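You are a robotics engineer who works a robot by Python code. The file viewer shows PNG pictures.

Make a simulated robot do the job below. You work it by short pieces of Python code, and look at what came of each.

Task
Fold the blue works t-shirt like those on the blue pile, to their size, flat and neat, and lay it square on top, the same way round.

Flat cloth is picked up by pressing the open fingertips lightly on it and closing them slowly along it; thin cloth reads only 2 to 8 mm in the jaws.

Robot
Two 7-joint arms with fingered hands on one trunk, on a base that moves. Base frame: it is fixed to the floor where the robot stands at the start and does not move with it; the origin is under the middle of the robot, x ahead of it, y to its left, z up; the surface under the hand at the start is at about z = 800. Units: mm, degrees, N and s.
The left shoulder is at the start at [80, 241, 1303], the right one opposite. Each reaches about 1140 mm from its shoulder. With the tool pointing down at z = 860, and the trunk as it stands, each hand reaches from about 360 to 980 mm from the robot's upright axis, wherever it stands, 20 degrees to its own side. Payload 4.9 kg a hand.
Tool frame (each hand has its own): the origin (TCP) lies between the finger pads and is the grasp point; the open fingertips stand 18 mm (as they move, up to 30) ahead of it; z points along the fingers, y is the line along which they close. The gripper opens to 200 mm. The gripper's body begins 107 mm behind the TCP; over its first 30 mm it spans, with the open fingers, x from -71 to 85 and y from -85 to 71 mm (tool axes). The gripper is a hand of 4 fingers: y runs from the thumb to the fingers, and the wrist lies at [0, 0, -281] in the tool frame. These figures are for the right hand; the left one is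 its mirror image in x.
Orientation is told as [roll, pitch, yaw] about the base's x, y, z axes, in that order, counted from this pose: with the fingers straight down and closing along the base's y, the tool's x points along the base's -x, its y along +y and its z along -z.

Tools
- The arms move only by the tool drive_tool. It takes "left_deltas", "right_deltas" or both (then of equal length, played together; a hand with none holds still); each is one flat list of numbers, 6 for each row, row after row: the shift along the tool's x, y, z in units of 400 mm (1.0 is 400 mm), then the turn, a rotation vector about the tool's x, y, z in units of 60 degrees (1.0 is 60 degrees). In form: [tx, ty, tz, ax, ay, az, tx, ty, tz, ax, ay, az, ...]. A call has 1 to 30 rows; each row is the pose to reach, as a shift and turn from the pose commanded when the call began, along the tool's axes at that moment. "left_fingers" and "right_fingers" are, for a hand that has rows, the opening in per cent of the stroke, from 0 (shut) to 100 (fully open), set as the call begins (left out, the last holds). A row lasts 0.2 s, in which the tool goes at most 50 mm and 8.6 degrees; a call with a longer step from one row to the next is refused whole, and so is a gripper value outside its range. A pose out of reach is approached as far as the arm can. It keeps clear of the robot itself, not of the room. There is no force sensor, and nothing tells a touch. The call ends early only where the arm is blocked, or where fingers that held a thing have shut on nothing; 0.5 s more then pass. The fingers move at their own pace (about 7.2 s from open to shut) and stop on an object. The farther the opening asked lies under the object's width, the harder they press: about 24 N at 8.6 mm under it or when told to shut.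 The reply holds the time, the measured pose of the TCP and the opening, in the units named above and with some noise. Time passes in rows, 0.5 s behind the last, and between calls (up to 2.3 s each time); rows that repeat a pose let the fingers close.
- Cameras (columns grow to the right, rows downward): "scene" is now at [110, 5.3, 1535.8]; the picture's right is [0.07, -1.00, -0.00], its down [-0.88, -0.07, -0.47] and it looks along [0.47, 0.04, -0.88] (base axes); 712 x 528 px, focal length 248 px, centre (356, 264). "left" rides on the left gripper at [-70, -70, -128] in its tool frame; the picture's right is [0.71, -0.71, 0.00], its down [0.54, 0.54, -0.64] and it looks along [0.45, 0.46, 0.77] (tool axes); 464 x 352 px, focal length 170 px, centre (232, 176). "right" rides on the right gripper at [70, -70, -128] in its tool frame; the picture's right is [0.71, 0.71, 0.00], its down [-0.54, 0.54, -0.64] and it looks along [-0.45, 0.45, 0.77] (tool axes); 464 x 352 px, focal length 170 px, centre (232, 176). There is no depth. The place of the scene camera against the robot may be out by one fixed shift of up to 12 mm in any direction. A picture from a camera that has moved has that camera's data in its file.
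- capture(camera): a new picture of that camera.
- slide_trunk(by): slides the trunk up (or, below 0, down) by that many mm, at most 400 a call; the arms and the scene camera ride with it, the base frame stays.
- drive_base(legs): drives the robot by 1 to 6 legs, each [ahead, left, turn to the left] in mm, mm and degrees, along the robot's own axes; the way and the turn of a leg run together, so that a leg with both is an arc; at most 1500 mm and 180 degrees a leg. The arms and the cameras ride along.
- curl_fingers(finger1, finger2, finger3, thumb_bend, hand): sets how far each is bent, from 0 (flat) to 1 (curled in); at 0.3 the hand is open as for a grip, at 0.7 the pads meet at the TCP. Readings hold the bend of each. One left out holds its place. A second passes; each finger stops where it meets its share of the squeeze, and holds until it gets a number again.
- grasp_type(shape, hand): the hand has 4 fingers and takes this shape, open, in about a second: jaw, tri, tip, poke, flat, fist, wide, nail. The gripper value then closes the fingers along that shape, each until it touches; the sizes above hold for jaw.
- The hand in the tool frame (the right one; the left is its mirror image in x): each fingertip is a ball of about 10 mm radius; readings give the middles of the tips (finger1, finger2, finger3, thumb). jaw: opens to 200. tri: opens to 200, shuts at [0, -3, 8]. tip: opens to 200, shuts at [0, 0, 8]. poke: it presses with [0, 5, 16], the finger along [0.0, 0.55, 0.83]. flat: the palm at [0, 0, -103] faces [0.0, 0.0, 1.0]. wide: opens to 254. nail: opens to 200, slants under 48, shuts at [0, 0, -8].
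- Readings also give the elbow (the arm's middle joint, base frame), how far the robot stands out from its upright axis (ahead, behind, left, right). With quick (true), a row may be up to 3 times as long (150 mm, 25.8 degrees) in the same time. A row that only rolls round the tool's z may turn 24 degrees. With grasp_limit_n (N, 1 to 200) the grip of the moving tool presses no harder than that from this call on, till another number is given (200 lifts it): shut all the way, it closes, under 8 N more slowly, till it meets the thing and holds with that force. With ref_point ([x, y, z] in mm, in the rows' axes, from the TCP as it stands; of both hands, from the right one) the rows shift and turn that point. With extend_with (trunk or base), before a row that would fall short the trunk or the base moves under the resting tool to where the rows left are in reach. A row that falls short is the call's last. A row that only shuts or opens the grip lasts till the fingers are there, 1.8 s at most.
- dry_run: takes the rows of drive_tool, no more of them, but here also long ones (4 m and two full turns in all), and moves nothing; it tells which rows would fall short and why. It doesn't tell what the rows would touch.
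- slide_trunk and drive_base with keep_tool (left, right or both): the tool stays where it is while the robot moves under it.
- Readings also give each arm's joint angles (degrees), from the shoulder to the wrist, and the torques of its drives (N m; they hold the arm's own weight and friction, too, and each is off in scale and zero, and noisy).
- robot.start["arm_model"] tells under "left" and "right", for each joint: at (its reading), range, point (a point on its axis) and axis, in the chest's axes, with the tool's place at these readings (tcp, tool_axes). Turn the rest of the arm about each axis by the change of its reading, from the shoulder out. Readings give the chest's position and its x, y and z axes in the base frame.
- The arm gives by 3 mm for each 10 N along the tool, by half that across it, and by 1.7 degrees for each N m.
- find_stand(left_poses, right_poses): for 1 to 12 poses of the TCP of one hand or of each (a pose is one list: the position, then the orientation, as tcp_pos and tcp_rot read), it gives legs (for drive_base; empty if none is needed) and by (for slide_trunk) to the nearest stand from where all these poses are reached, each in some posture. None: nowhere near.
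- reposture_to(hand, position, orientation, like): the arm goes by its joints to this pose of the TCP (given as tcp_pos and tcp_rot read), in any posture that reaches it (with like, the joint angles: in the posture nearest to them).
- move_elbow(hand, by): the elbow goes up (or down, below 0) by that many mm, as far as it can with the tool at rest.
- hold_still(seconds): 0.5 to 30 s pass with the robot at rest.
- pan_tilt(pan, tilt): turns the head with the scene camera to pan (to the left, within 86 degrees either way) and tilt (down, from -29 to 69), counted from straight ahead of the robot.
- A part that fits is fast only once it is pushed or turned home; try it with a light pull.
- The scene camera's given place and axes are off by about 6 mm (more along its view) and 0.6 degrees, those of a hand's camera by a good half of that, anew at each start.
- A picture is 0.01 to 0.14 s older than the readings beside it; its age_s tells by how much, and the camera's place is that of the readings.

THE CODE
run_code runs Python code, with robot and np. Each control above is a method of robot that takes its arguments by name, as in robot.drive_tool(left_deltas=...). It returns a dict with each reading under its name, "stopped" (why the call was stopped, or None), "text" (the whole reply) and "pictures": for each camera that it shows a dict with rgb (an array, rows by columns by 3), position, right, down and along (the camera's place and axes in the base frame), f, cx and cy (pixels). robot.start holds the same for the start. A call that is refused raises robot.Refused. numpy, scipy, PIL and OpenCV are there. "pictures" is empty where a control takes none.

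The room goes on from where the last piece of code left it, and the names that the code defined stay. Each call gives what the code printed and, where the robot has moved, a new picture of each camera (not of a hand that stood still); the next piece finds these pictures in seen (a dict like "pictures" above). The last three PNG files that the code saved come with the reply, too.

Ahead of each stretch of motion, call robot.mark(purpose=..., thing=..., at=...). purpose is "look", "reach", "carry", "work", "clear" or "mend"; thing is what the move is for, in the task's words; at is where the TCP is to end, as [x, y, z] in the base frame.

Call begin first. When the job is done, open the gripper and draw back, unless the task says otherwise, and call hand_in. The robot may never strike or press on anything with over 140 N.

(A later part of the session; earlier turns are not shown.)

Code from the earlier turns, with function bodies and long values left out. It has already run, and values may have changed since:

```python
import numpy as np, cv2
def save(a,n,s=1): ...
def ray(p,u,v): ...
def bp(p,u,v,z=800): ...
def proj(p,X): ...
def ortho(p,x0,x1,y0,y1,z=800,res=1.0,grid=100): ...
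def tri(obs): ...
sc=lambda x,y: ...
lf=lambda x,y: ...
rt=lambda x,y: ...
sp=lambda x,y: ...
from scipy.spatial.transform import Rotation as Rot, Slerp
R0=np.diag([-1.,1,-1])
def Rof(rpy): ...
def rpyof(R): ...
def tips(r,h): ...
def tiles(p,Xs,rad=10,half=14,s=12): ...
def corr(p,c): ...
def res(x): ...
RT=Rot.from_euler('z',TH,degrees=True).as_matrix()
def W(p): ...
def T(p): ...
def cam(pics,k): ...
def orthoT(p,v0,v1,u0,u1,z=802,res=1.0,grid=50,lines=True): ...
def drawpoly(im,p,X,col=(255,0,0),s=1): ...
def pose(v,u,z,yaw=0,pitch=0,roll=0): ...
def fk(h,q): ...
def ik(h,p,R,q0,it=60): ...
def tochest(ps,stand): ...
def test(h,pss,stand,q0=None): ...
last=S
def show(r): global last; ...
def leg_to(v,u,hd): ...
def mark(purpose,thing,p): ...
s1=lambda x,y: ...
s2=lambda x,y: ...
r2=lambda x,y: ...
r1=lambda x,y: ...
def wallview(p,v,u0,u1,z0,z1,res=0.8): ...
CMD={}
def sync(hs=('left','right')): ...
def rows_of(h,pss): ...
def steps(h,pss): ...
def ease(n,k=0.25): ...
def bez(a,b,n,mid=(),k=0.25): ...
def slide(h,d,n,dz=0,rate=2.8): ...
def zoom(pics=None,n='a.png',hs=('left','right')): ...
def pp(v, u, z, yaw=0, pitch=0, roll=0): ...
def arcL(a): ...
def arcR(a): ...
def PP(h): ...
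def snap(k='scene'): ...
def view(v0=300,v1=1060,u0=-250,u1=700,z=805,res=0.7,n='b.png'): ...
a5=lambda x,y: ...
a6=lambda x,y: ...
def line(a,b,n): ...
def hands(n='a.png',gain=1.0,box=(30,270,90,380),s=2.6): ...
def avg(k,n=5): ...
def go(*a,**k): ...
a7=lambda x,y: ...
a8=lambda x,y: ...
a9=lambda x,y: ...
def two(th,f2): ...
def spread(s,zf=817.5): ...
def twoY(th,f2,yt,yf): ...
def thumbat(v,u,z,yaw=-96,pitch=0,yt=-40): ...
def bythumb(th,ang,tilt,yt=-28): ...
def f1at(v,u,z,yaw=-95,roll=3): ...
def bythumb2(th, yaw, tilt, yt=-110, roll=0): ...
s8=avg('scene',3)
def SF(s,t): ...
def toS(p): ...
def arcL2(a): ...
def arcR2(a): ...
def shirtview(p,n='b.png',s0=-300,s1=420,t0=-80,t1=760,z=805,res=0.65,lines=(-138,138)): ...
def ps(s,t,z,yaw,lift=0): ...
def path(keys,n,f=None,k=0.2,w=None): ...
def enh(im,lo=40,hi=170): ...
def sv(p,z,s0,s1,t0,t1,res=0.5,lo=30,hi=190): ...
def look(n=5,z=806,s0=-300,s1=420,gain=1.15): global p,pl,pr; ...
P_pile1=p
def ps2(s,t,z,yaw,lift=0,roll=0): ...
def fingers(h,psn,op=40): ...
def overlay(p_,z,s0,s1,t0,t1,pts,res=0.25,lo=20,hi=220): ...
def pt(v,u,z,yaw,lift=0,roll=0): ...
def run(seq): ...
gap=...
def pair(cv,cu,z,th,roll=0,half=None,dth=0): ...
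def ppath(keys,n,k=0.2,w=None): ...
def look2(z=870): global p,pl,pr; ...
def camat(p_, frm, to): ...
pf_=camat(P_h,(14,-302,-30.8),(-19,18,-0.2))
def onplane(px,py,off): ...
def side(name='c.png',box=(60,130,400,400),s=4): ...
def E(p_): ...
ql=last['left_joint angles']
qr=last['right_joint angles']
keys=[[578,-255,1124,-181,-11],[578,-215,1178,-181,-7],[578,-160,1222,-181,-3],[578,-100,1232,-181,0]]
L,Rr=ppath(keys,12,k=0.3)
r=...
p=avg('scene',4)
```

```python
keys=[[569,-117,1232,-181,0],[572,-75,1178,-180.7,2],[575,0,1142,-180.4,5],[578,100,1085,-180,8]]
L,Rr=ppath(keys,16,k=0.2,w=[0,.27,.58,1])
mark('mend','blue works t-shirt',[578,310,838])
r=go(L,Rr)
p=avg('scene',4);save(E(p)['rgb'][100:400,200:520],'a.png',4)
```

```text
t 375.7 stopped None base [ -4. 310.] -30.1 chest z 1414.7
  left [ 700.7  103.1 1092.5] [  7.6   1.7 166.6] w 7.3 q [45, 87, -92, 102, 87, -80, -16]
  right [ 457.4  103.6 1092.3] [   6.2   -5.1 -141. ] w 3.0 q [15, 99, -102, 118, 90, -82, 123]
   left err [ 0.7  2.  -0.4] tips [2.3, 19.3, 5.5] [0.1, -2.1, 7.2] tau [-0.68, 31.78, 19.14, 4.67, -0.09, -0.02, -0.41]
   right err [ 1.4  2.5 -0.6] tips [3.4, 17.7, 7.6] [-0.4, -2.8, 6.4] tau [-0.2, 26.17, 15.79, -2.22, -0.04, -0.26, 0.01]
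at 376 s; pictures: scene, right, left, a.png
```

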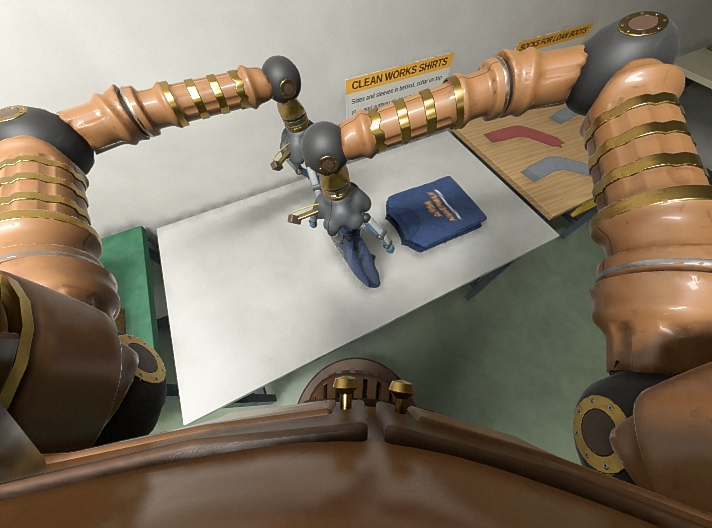

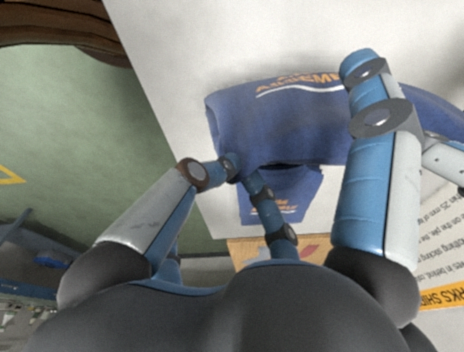

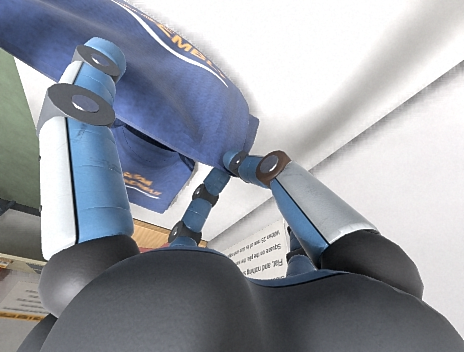

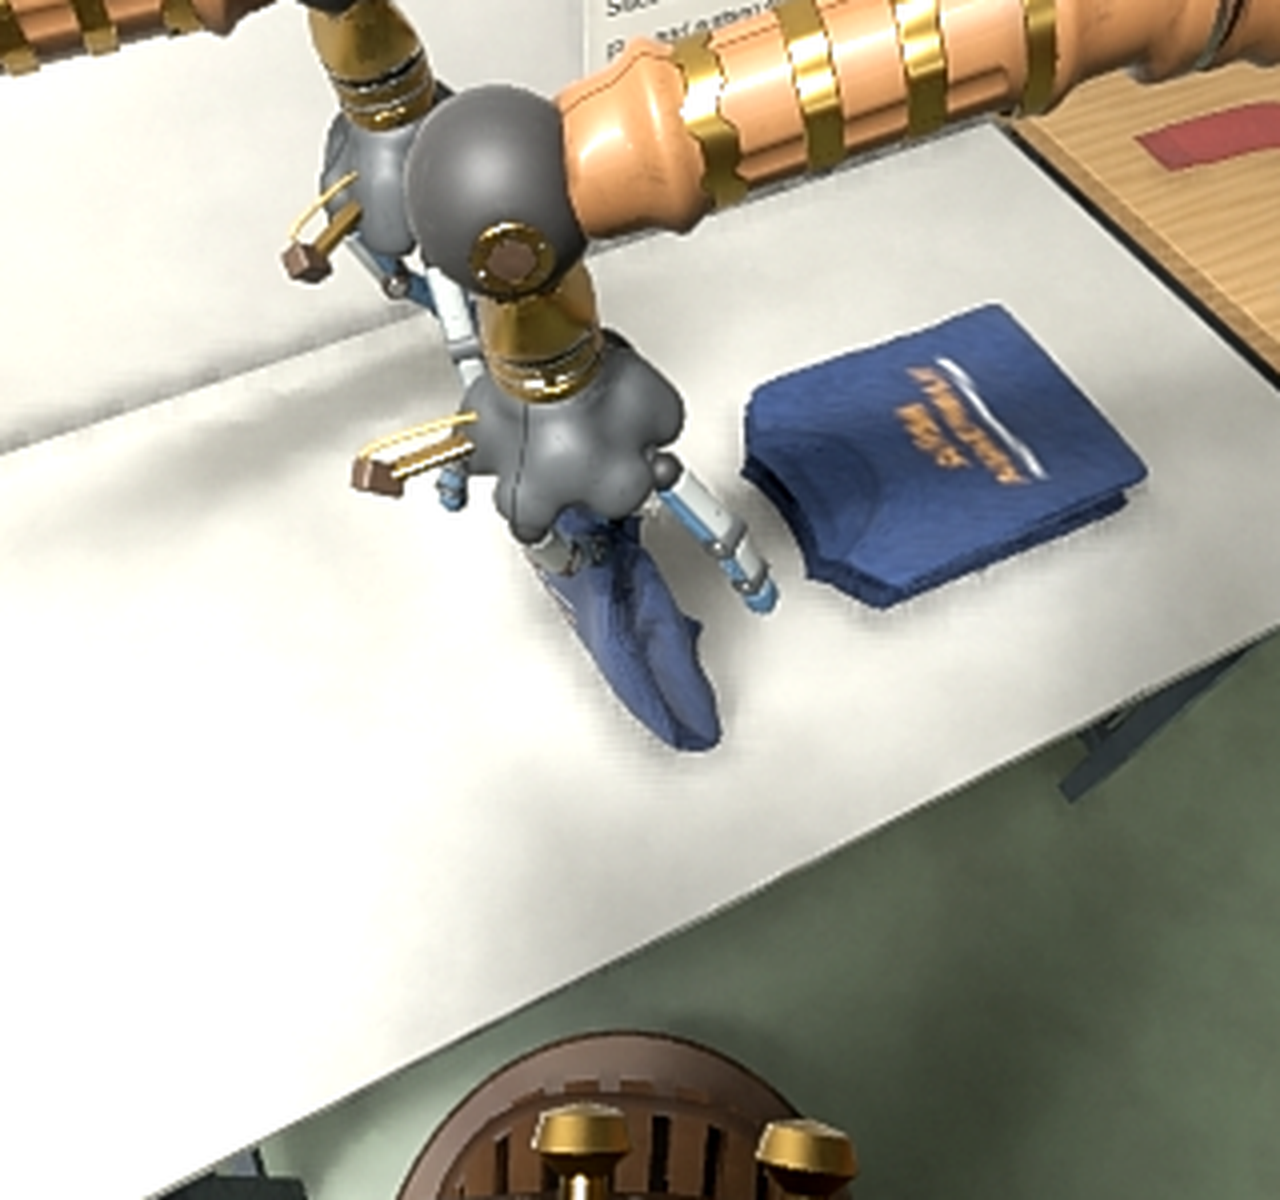

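```python
print(T(bp(p,375,256,805)),T(bp(p,376,287,805)))
keys=[[578,100,1085,-180,8],[578,172,1018,-180,9],[578,243,942,-180,9],[578,298,875,-180,8],[578,328,840,-180,8]]
L,Rr=ppath(keys,16,k=0.2,w=[0,.29,.6,.86,1])
r=go(L,Rr)
p=avg('scene',4);save(E(p)['rgb'][120:420,160:480],'a.png',4);save(orthoT(E(p),330,830,-200,500,z=815,res=0.6),'b.png')
```

```text
[512.7741392  -24.73424584 805.        ] [394.70110668  34.72569442 805.        ]
t 380.3 stopped None base [ -4. 310.] -30.1 chest z 1416.0
  left [701.2 331.6 847.1] [  8.2   1.9 166.5] w 7.3 q [72, 73, -114, 105, 69, -64, -33]
  right [456.8 330.9 847.2] [   6.3   -5.3 -140.8] w 3.0 q [-17, 78, -115, 92, 74, -74, 136]
   left err [ 1.2  2.5 -0.8] tips [2.3, 19.3, 5.5] [0.1, -2.1, 7.2] tau [-0.29, 27.42, 15.49, 8.37, 0.07, 0.04, -0.39]
   right err [ 0.8  1.8 -0.7] tips [1.7, 17.9, 8.3] [-0.4, -2.8, 6.4] tau [0.27, 29.37, 15.86, 1.13, -0.03, -0.05, -0.05]
at 380 s; pictures: scene, right, left, a.png, b.png
```

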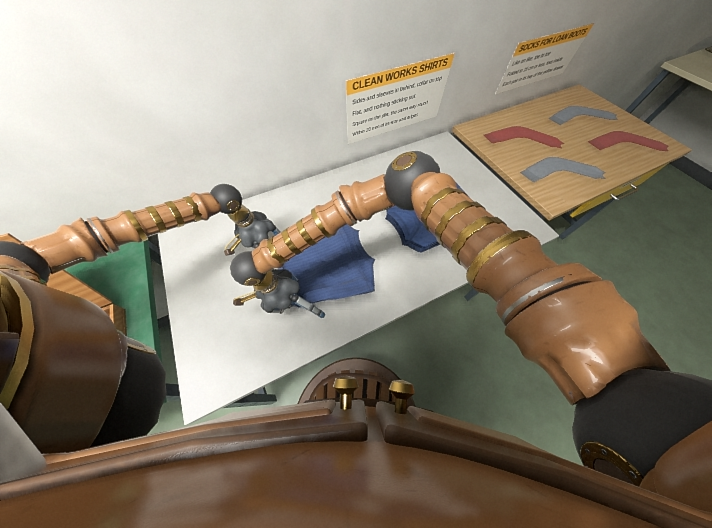

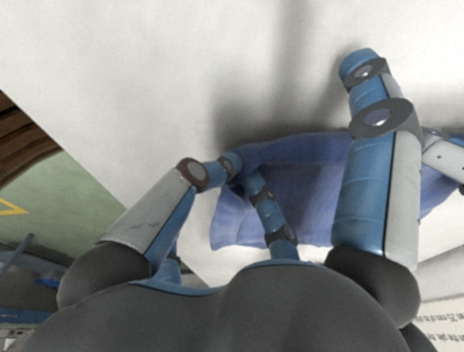

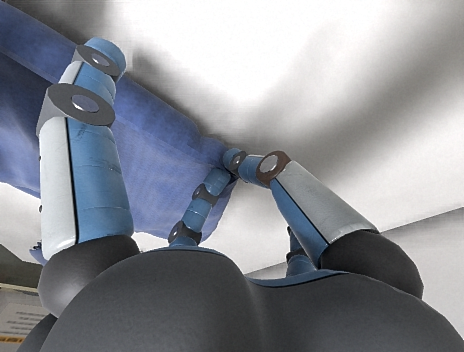

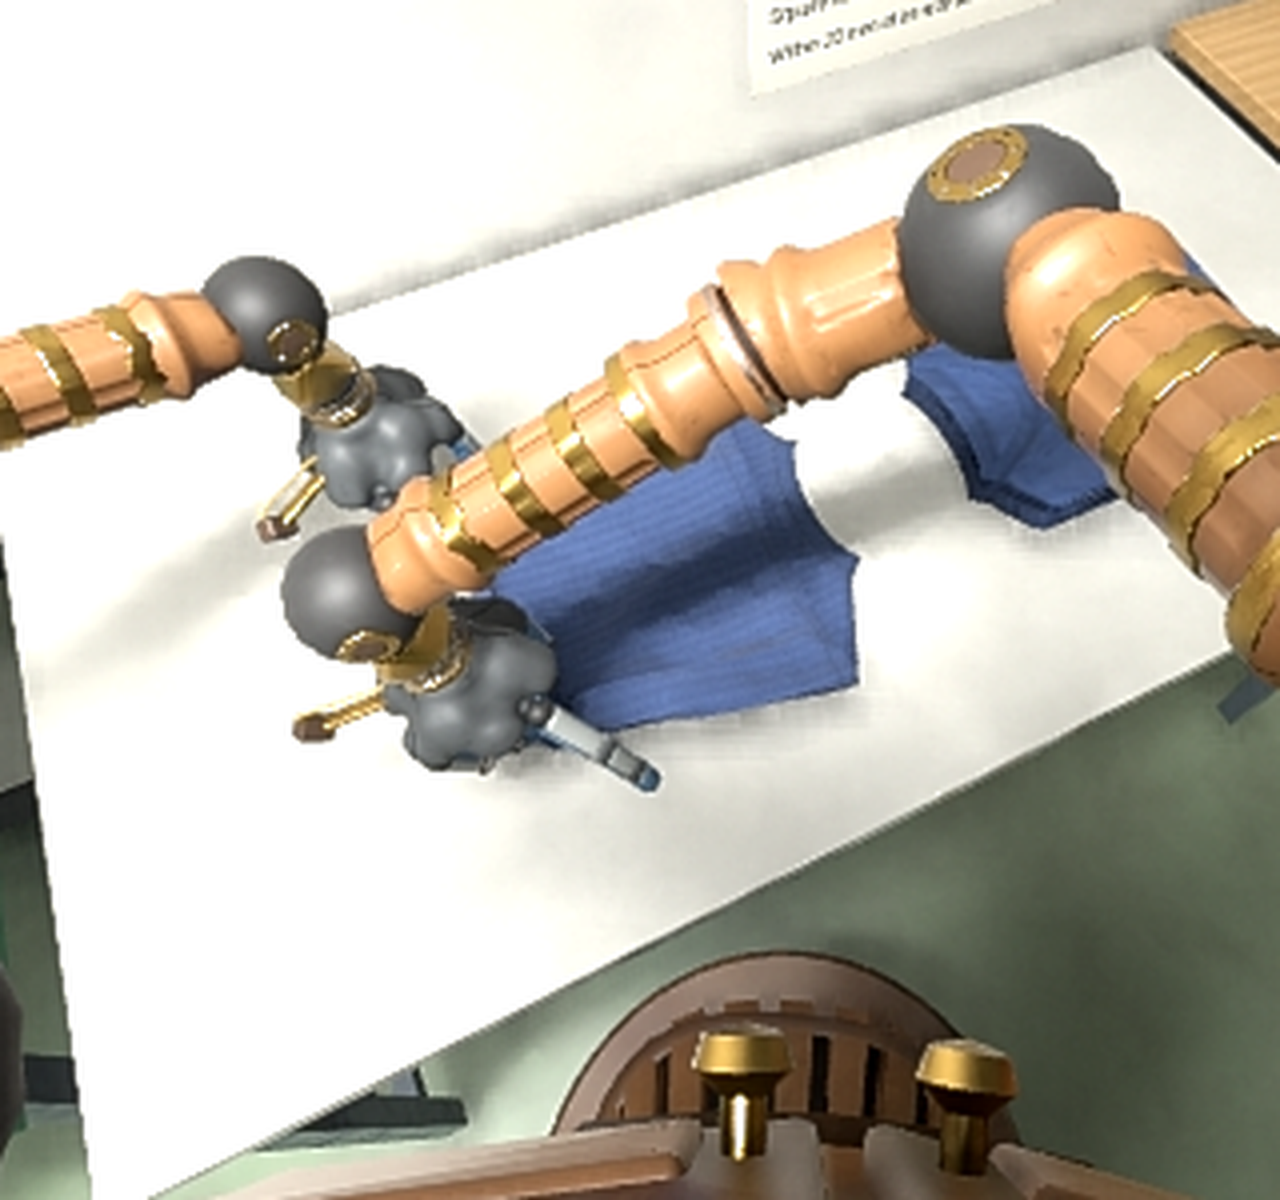

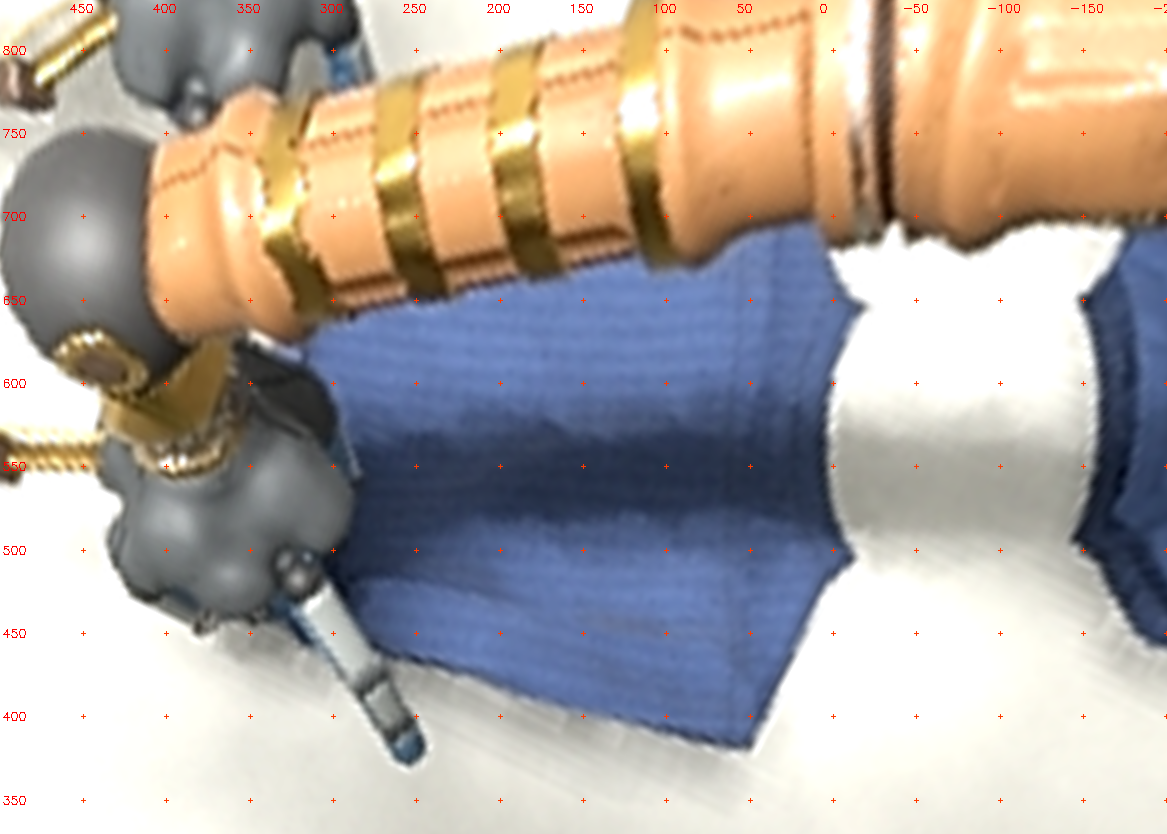

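```python
mark('clear','blue works t-shirt',[578,328,900])
a=pair(578,328,840,-180,8);b=pair(578,322,900,-180,5)
Ls=[a[0]]*5+line(a[0],b[0],4);Rs=[a[1]]*5+line(a[1],b[1],4)
print(gap(*a,50),gap(*b,50))
r=go(Ls,Rs,lf=50,rf=50)
c=pair(575,70,925,-180,0,half=150)
L=bez(b[0],c[0],11,[[710,220,950]]);Rr=bez(b[1],c[1],11,[[440,220,950]])
mark('reach','hem of the blue works t-shirt',[575,70,925])
r=go(L,Rr)
p=avg('scene',4);pl=avg('left',3);pr=avg('right',3)
save(orthoT(E(p),330,830,-200,500,z=812,res=0.6),'b.png')
save(np.hstack([orthoT(pr,330,830,-100,400,z=812,res=0.6),orthoT(pl,330,830,-100,400,z=812,res=0.6)]),'a.png')
save(np.hstack([pl['rgb'],pr['rgb']]),'c.png',2)
```

```text
50.0 50.0
t 383.3 stopped None base [ -4. 310.] -30.1 chest z 1415.6
  left [701.7 325.4 907.3] [  4.9   1.  166.6] w 50.6 q [69, 78, -111, 109, 73, -70, -29]
  right [457.  324.8 907.4] [   4.1   -3.3 -140.6] w 49.5 q [-13, 82, -111, 99, 77, -76, 136]
   left err [ 1.7  2.7 -0.7] tips [0.4, 34.9, 7.7] [0.4, -35.1, 7.8] tau [-1.17, 27.28, 16.44, 6.74, 0.07, -0.1, -0.42]
   right err [ 1.   2.1 -0.6] tips [-0.1, 34.7, 9.1] [0.4, -36.0, 8.1] tau [0.08, 28.32, 15.82, 0.28, 0.02, -0.05, -0.15]
t 386.5 stopped None base [ -4. 310.] -30.1 chest z 1414.4
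  left [726.   72.2 932.9] [  0.3   0.2 166.6] w 50.6 q [35, 78, -101, 85, 78, -77, -20]
  right [426.4  71.6 932.1] [ 1.000e-01 -3.000e-01 -1.406e+02] w 49.5 q [21, 89, -117, 118, 75, -67, 121]
   left err [ 1.   2.2 -0.1] tips [0.4, 34.9, 7.7] [0.4, -35.1, 7.8] tau [-0.97, 33.37, 17.14, 6.45, -0.04, -0.14, -0.39]
   right err [ 1.4  1.6 -0.9] tips [-0.1, 34.7, 9.1] [0.4, -36.0, 8.1] tau [0.14, 25.46, 14.51, 0.89, 0.0, 0.1, -0.02]
at 387 s; pictures: scene, right, left, b.png, a.png, c.png
```

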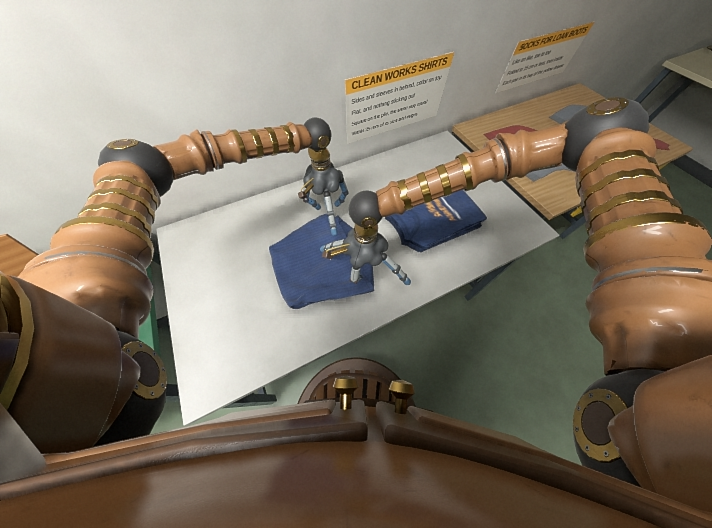

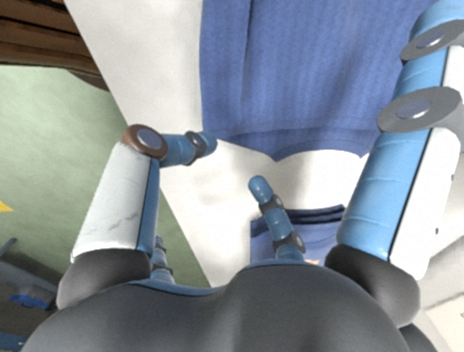

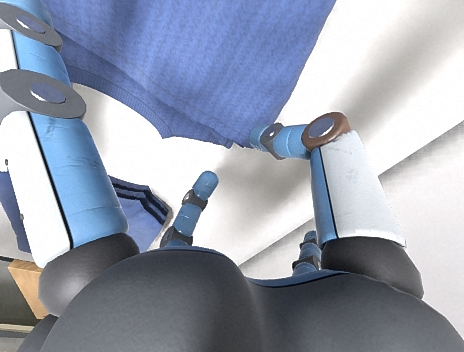

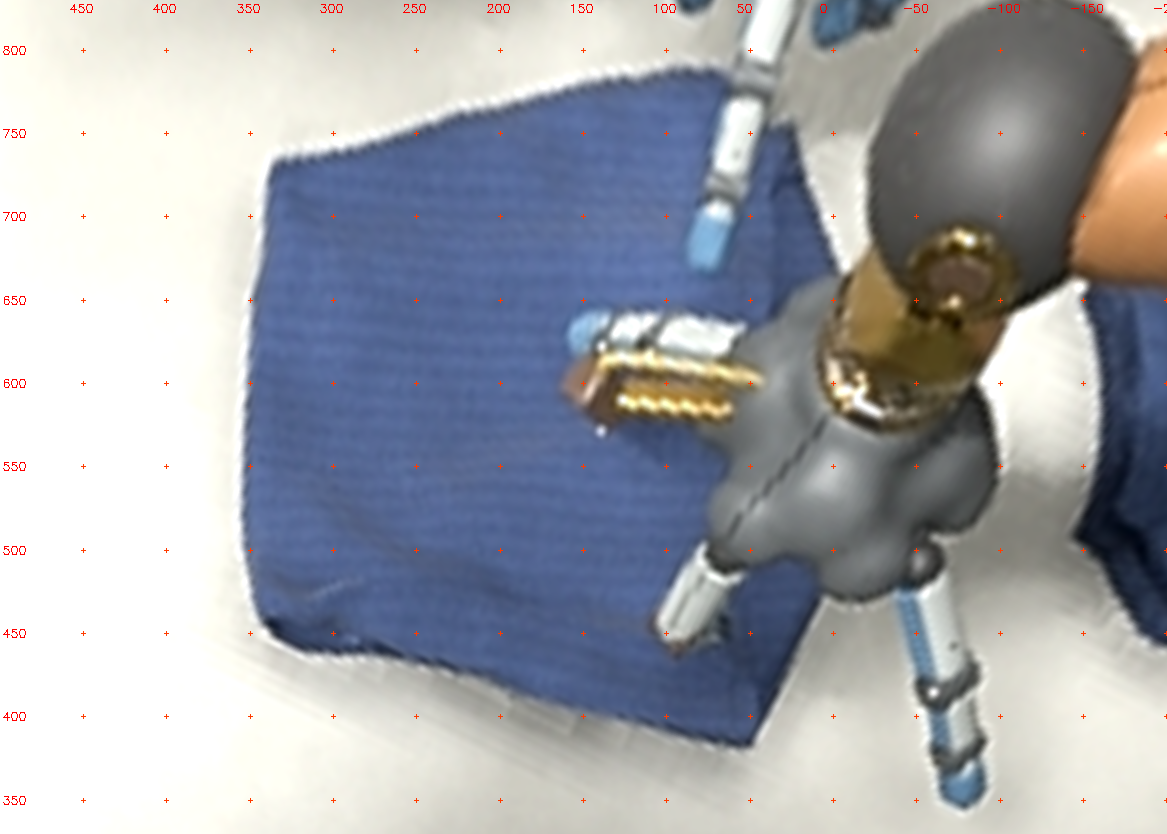

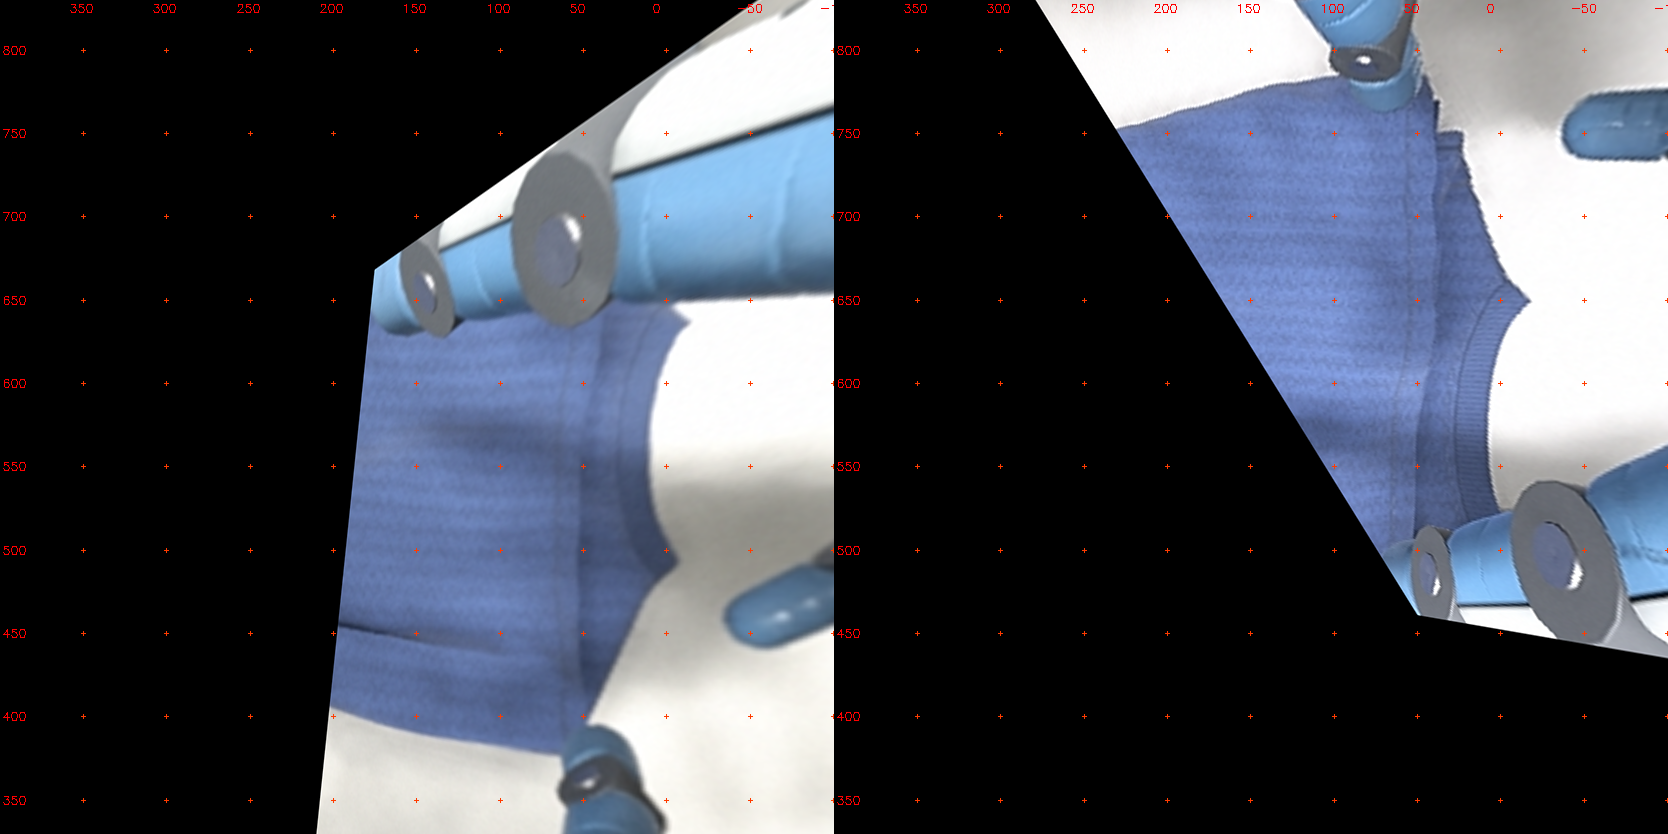

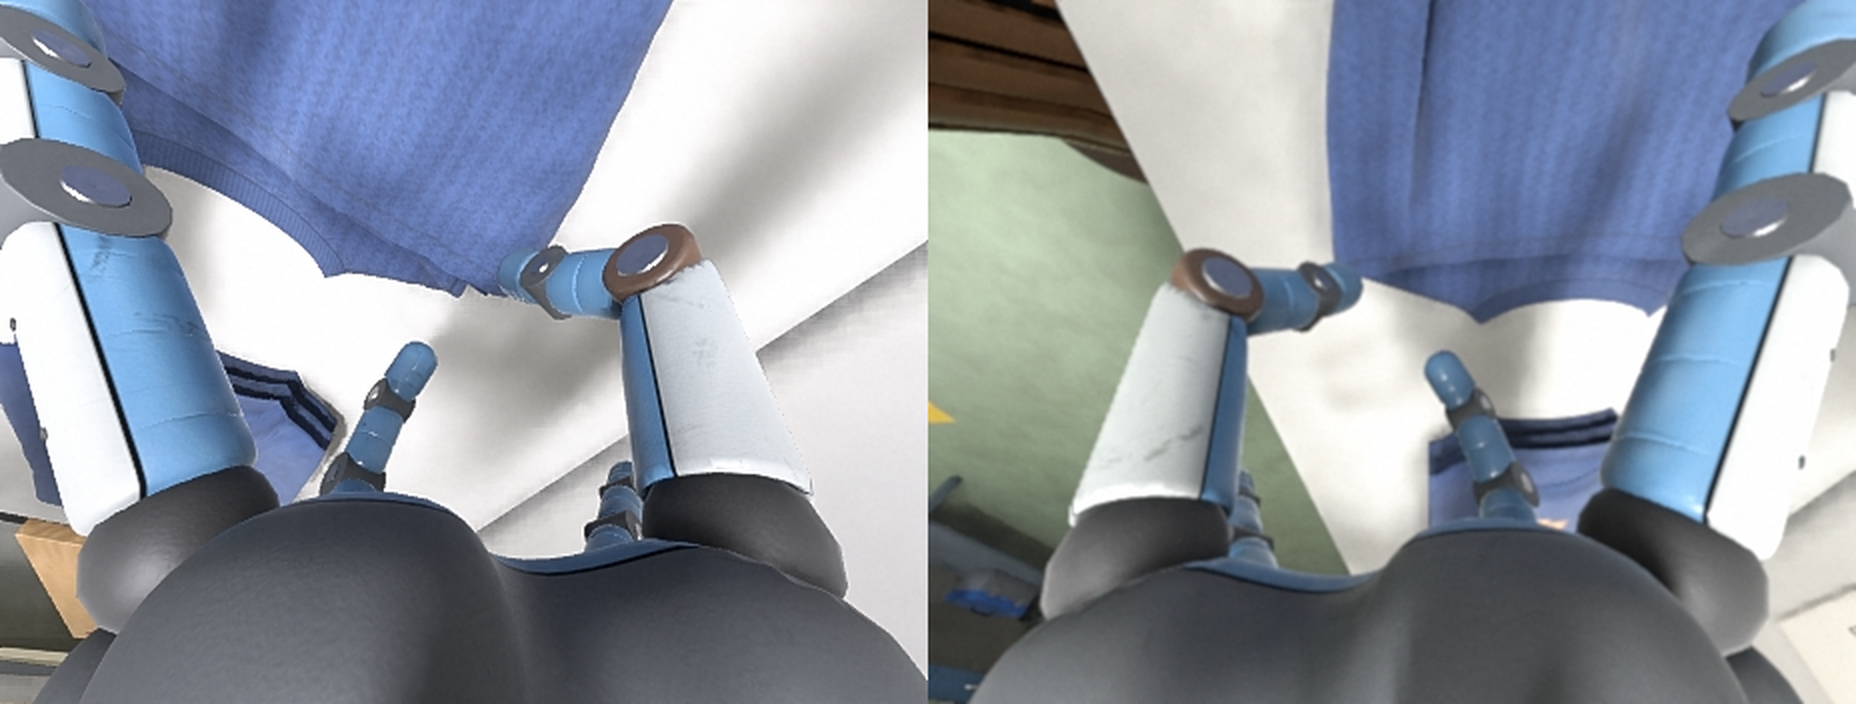

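```python
A=pt(767,77,815.8,166.5);B=pt(417,90,819,-140.5)
A1=pt(767,77,850,166.5);B1=pt(417,90,850,-140.5)
L=bez(CMD['left'],A,11,[[767,75,900]]);Rr=bez(CMD['right'],B,11,[[417,88,900]])
mark('reach','hem of the blue works t-shirt',[592,83,817])
r=go(L,Rr,lf=42,rf=42)
save(np.hstack([snap('left')['rgb'][60:260,130:360],snap('right')['rgb'][60:260,110:340]]),'a.png',3.5)
r=go([A]*3,[B]*3,lf=0,rf=0,grasp_limit_n=8)
save(np.hstack([snap('left')['rgb'][60:260,130:360],snap('right')['rgb'][60:260,110:340]]),'b.png',3.5)
```

```text
t 389.2 stopped None base [ -4. 310.] -30.1 chest z 1415.5
  left [768.2  79.  823.8] [  0.3   0.2 166.6] w 42.8 q [31, 70, -104, 68, 76, -70, -30]
  right [417.9  91.8 826.3] [   0.    -0.3 -140.6] w 41.5 q [17, 80, -124, 111, 66, -63, 123]
   left err [1.2 2.  0. ] tips [0.1, 30.3, 7.8] [0.4, -31.0, 8.4] tau [-0.29, 36.06, 15.06, 6.15, -0.1, -0.21, -0.38]
   right err [ 0.9  1.8 -0.7] tips [0.4, 30.9, 8.0] [-0.6, -29.3, 8.8] tau [0.7, 25.34, 13.59, 2.14, -0.16, 0.29, 0.02]
t 392.2 stopped None base [ -4. 310.] -30.1 chest z 1415.5
  left [768.4  79.3 824.7] [3.000e-01 1.000e-01 1.666e+02] w 0.0 q [31, 70, -104, 68, 76, -70, -30]
  right [418.2  91.6 827.1] [   0.2   -0.2 -140.6] w 0.0 q [17, 80, -124, 111, 66, -63, 123]
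   left err [1.4 2.3 0.9] tips [0.5, 14.1, 11.1] [-0.2, -5.8, 11.4] tau [-1.39, 32.82, 14.83, 5.24, 0.07, -0.13, -0.42]
   right err [1.2 1.6 0.1] tips [1.2, 11.4, 10.9] [0.7, -11.2, 9.7] tau [0.28, 24.77, 12.25, 2.24, 0.03, 0.18, -0.03]
at 393 s; pictures: scene, right, left, a.png, b.png
```

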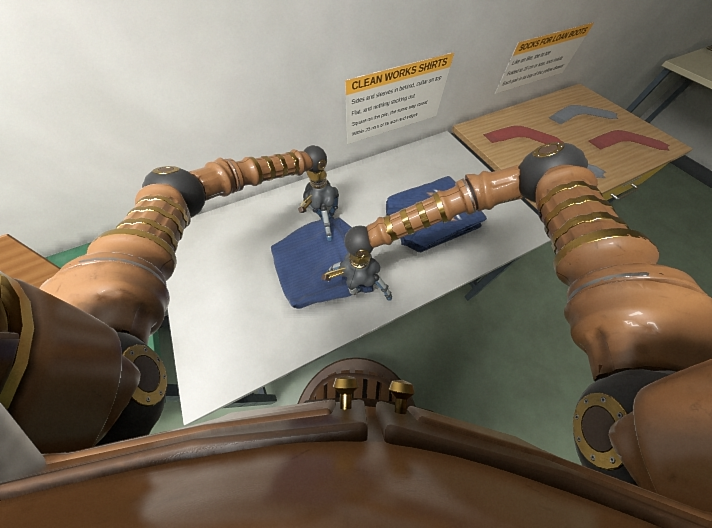

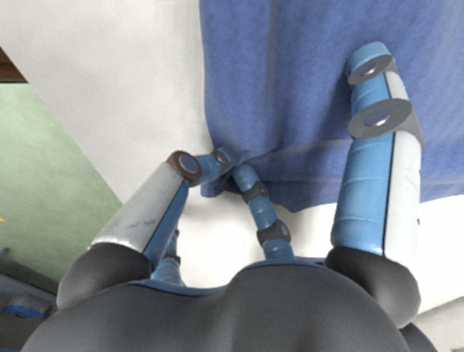

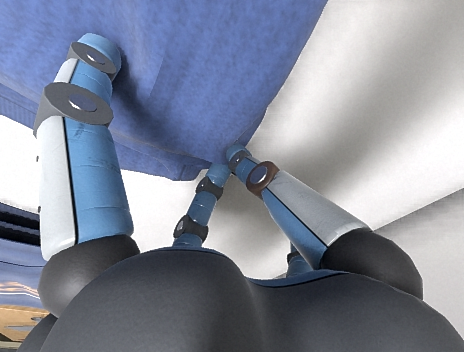

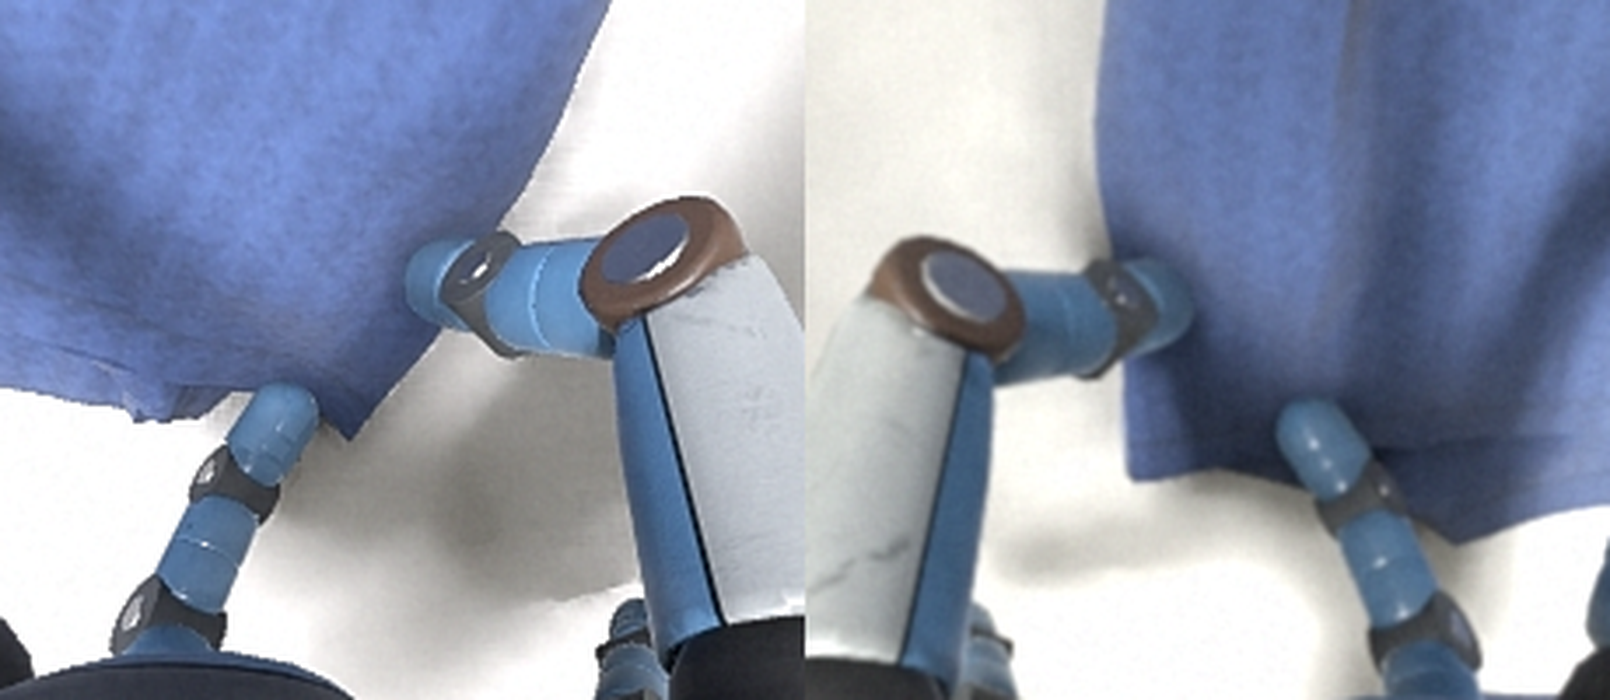

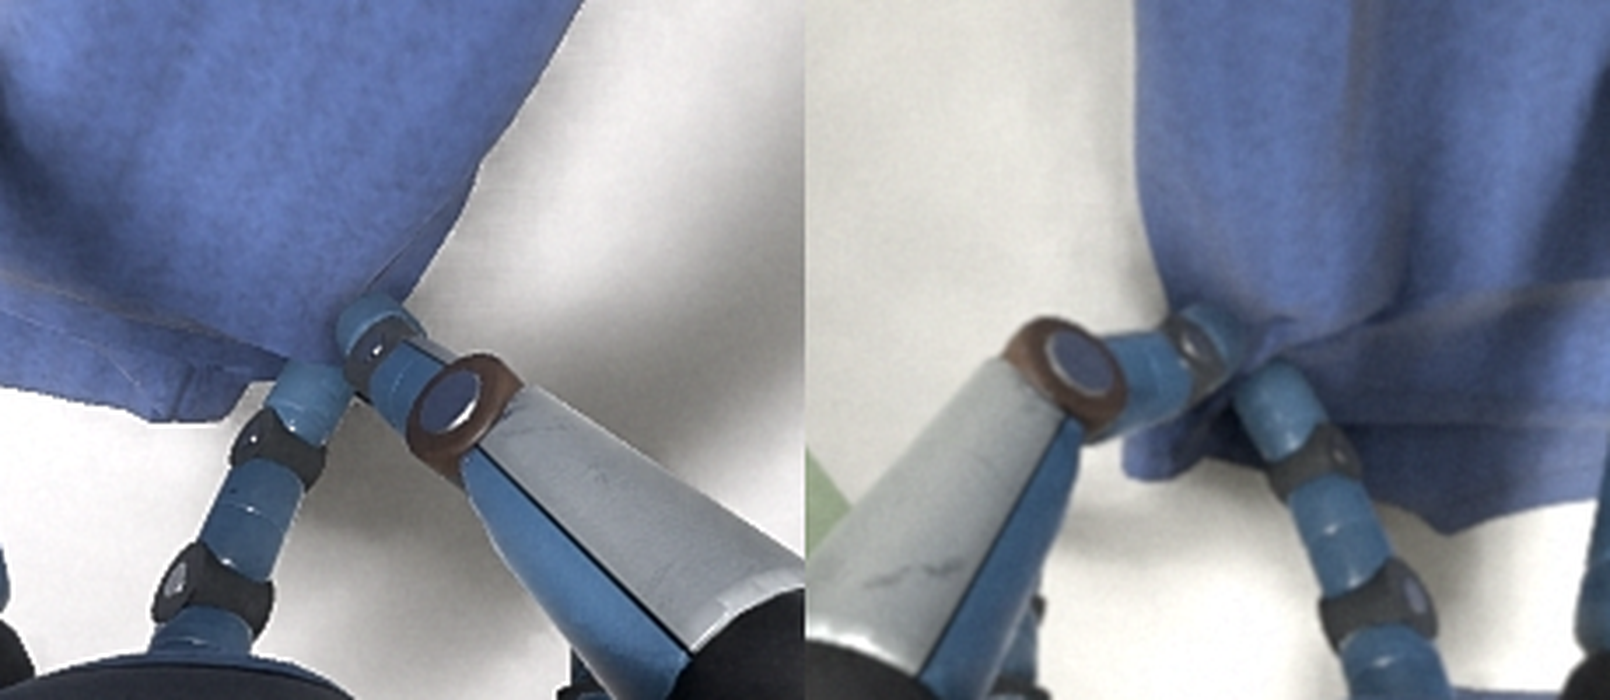

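```python
A1=pt(765,85,862,166.5);B1=pt(417,98,865,-140.5)
mark('mend','hem of the blue works t-shirt',[590,90,863])
r=go(bez(A,A1,5),bez(B,B1,5))
save(np.hstack([snap('left')['rgb'][60:260,130:360],snap('right')['rgb'][60:260,110:340]]),'b.png',3.5)
p=avg('scene',4);save(E(p)['rgb'][190:330,250:420],'a.png',7)
```

```text
t 394.7 stopped None base [ -4. 310.] -30.1 chest z 1415.6
  left [766.8  87.  870.1] [  0.4   0.2 166.6] w 0.0 q [34, 74, -103, 74, 77, -73, -28]
  right [418.5  99.8 871.7] [ 1.000e-01 -2.000e-01 -1.406e+02] w 0.0 q [17, 83, -121, 115, 69, -66, 124]
   left err [1.8 2.  0.1] tips [0.5, 14.1, 11.1] [-0.2, -5.8, 11.4] tau [-0.83, 35.09, 16.73, 5.62, 0.07, -0.37, -0.48]
   right err [ 1.5  1.8 -1.3] tips [1.2, 11.4, 10.9] [0.7, -11.2, 9.7] tau [1.28, 25.14, 14.37, 1.92, 0.21, 0.27, -0.14]
at 395 s; pictures: scene, right, left, b.png, a.png
```

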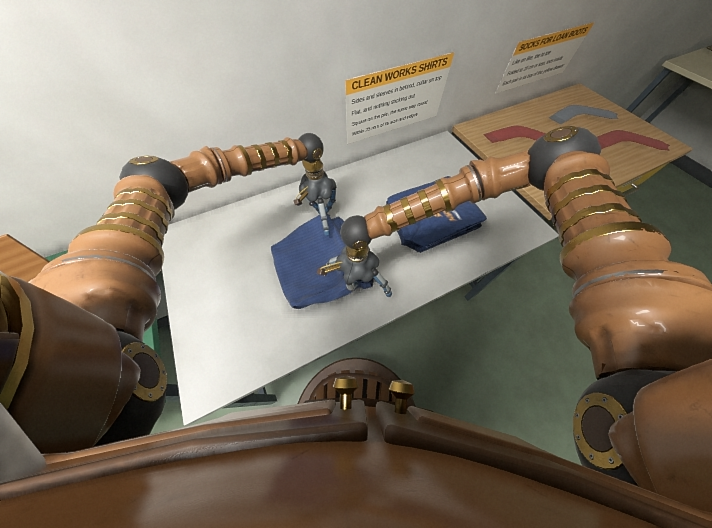

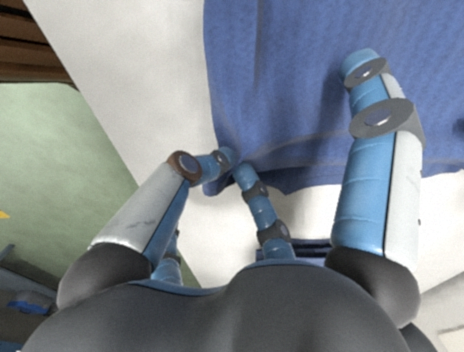

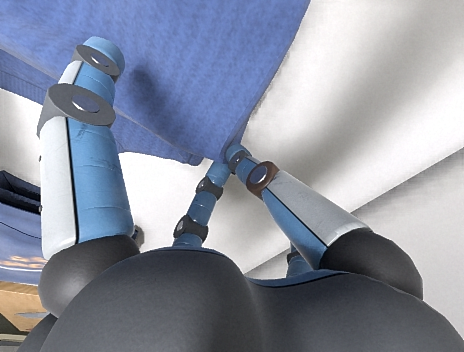

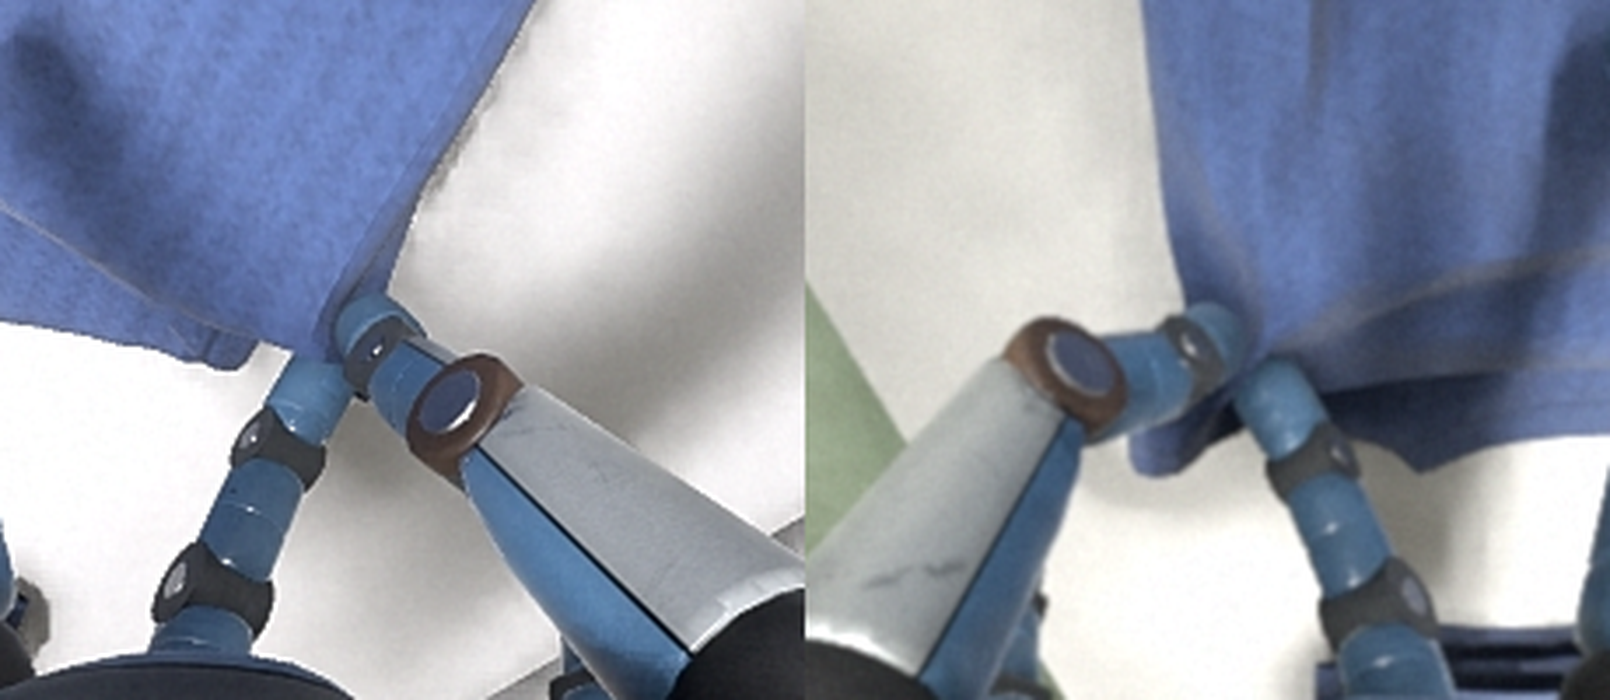

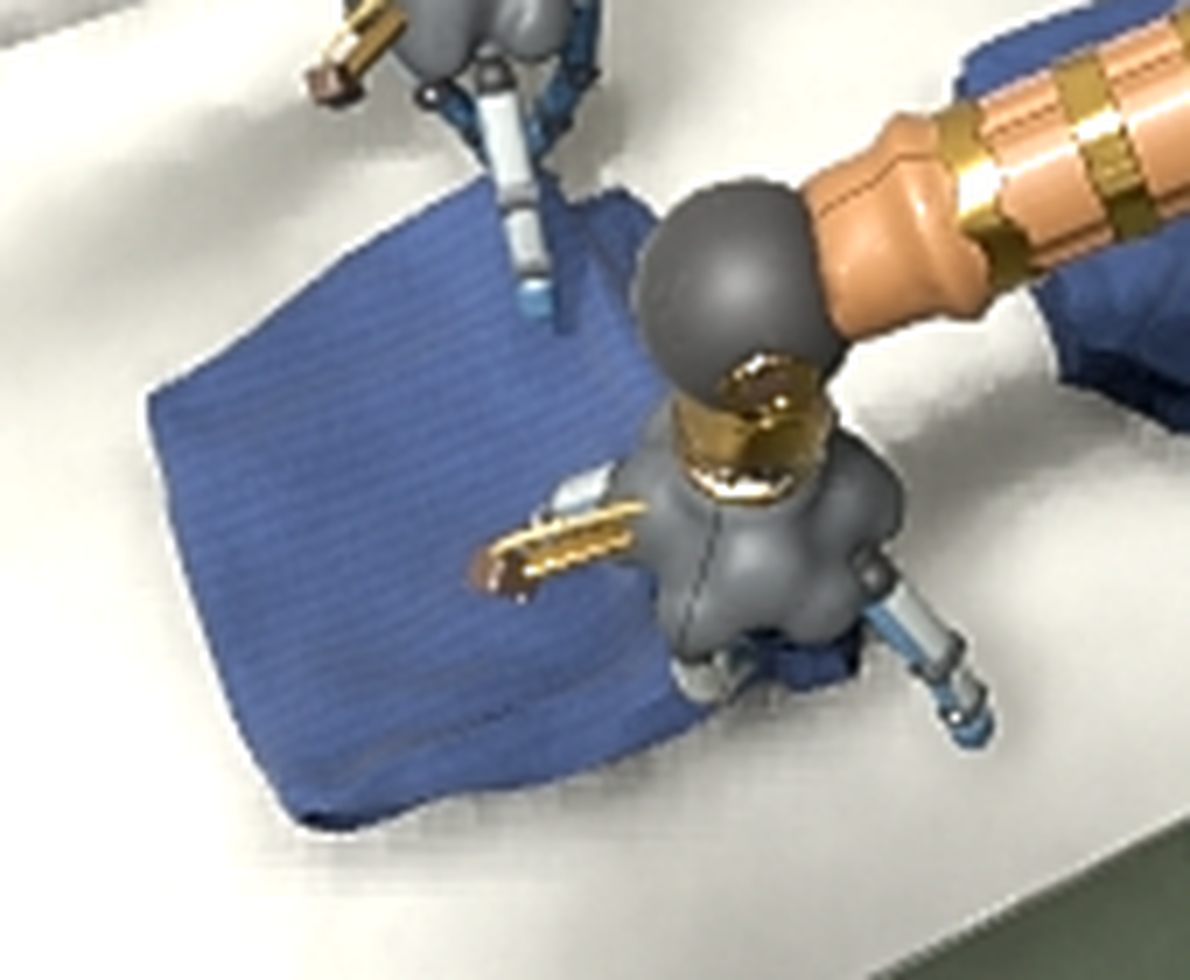

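```python
def ptt(v,u,z,yaw,tu=0,tv=0):
    # tu>0: fingertips lean towards +u ; tv>0: fingertips lean towards +v
    R=RT@Rot.from_euler('x',tu,degrees=True).as_matrix()@Rot.from_euler('y',-tv,degrees=True).as_matrix()@Rot.from_euler('z',yaw,degrees=True).as_matrix()@R0
    return W([v,u,z])-R@[0,0,8],R
kl=[[765,85,862,166.5,0],[760,150,960,166.5,0],[757,290,1030,166.5,-3],[757,440,1022,166.5,-7],[760,560,945,166.5,-12],[762,622,865,166.5,-14]]
kr=[[417,98,865,-140.5,0],[417,160,958,-140.5,0],[415,290,1022,-140.5,-3],[414,432,1014,-140.5,-7],[414,548,940,-140.5,-12],[414,607,865,-140.5,-14]]
w=[0,.17,.39,.61,.83,1]
L=path(kl,28,f=ptt,k=0.15,w=w);Rr=path(kr,28,f=ptt,k=0.15,w=w)
go(L,Rr,dry=True)
```

```text
[(np.float64(31.3), np.float64(1.0)), (np.float64(28.8), np.float64(1.0))]
every row is in reach
left fingertips at the last pose, as now bent (base frame): [[849.0, 356.0, 859.0], [935.0, 277.0, 864.0], [1037.0, 223.0, 873.0], [946.0, 293.0, 860.0]]
right fingertips at the last pose, as now bent (base frame): [[725.0, 439.0, 847.0], [619.0, 396.0, 863.0], [505.0, 374.0, 882.0], [611.0, 416.0, 859.0]]
at 395 s; pictures: scene
```

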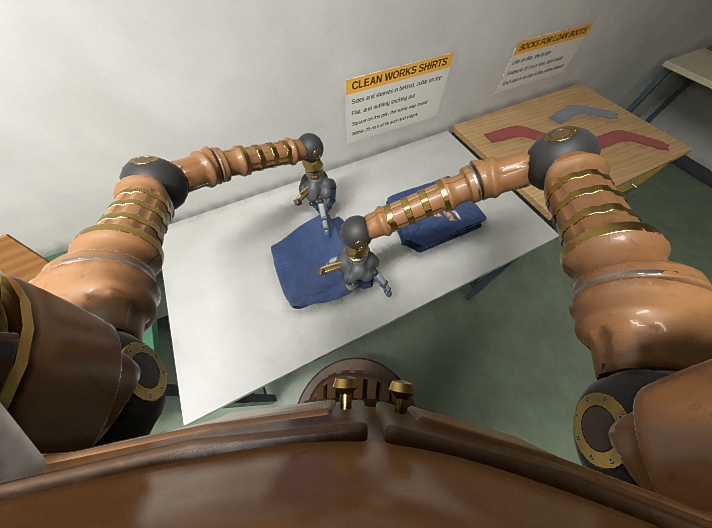

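```python
mark('mend','hem of the blue works t-shirt',[588,615,865])
r=go(L[:15],Rr[:15])
p=avg('scene',5);save(E(p)['rgb'][150:350,200:430],'a.png',5.5);save(orthoT(E(p),330,830,-200,500,z=806,res=0.6),'b.png')
```

```text
t 399.0 stopped None base [ -4. 310.] -30.1 chest z 1415.0
  left [ 758.6  399.6 1032.9] [  5.7   1.3 166.6] w 0.0 q [77, 85, -99, 108, 85, -78, -41]
  right [ 415.4  393.1 1024.8] [   4.1   -3.4 -140.6] w 0.0 q [-19, 90, -104, 104, 86, -82, 144]
   left err [ 1.6  4.  -1.1] tips [0.5, 14.1, 11.1] [-0.2, -5.8, 11.4] tau [-0.2, 29.58, 17.14, 4.82, 0.03, -0.06, -0.33]
   right err [ 1.2  3.4 -1.2] tips [1.2, 11.4, 10.9] [0.7, -11.2, 9.7] tau [-0.65, 28.33, 16.29, -0.73, 0.02, 0.07, 0.06]
at 399 s; pictures: scene, right, left, a.png, b.png
```

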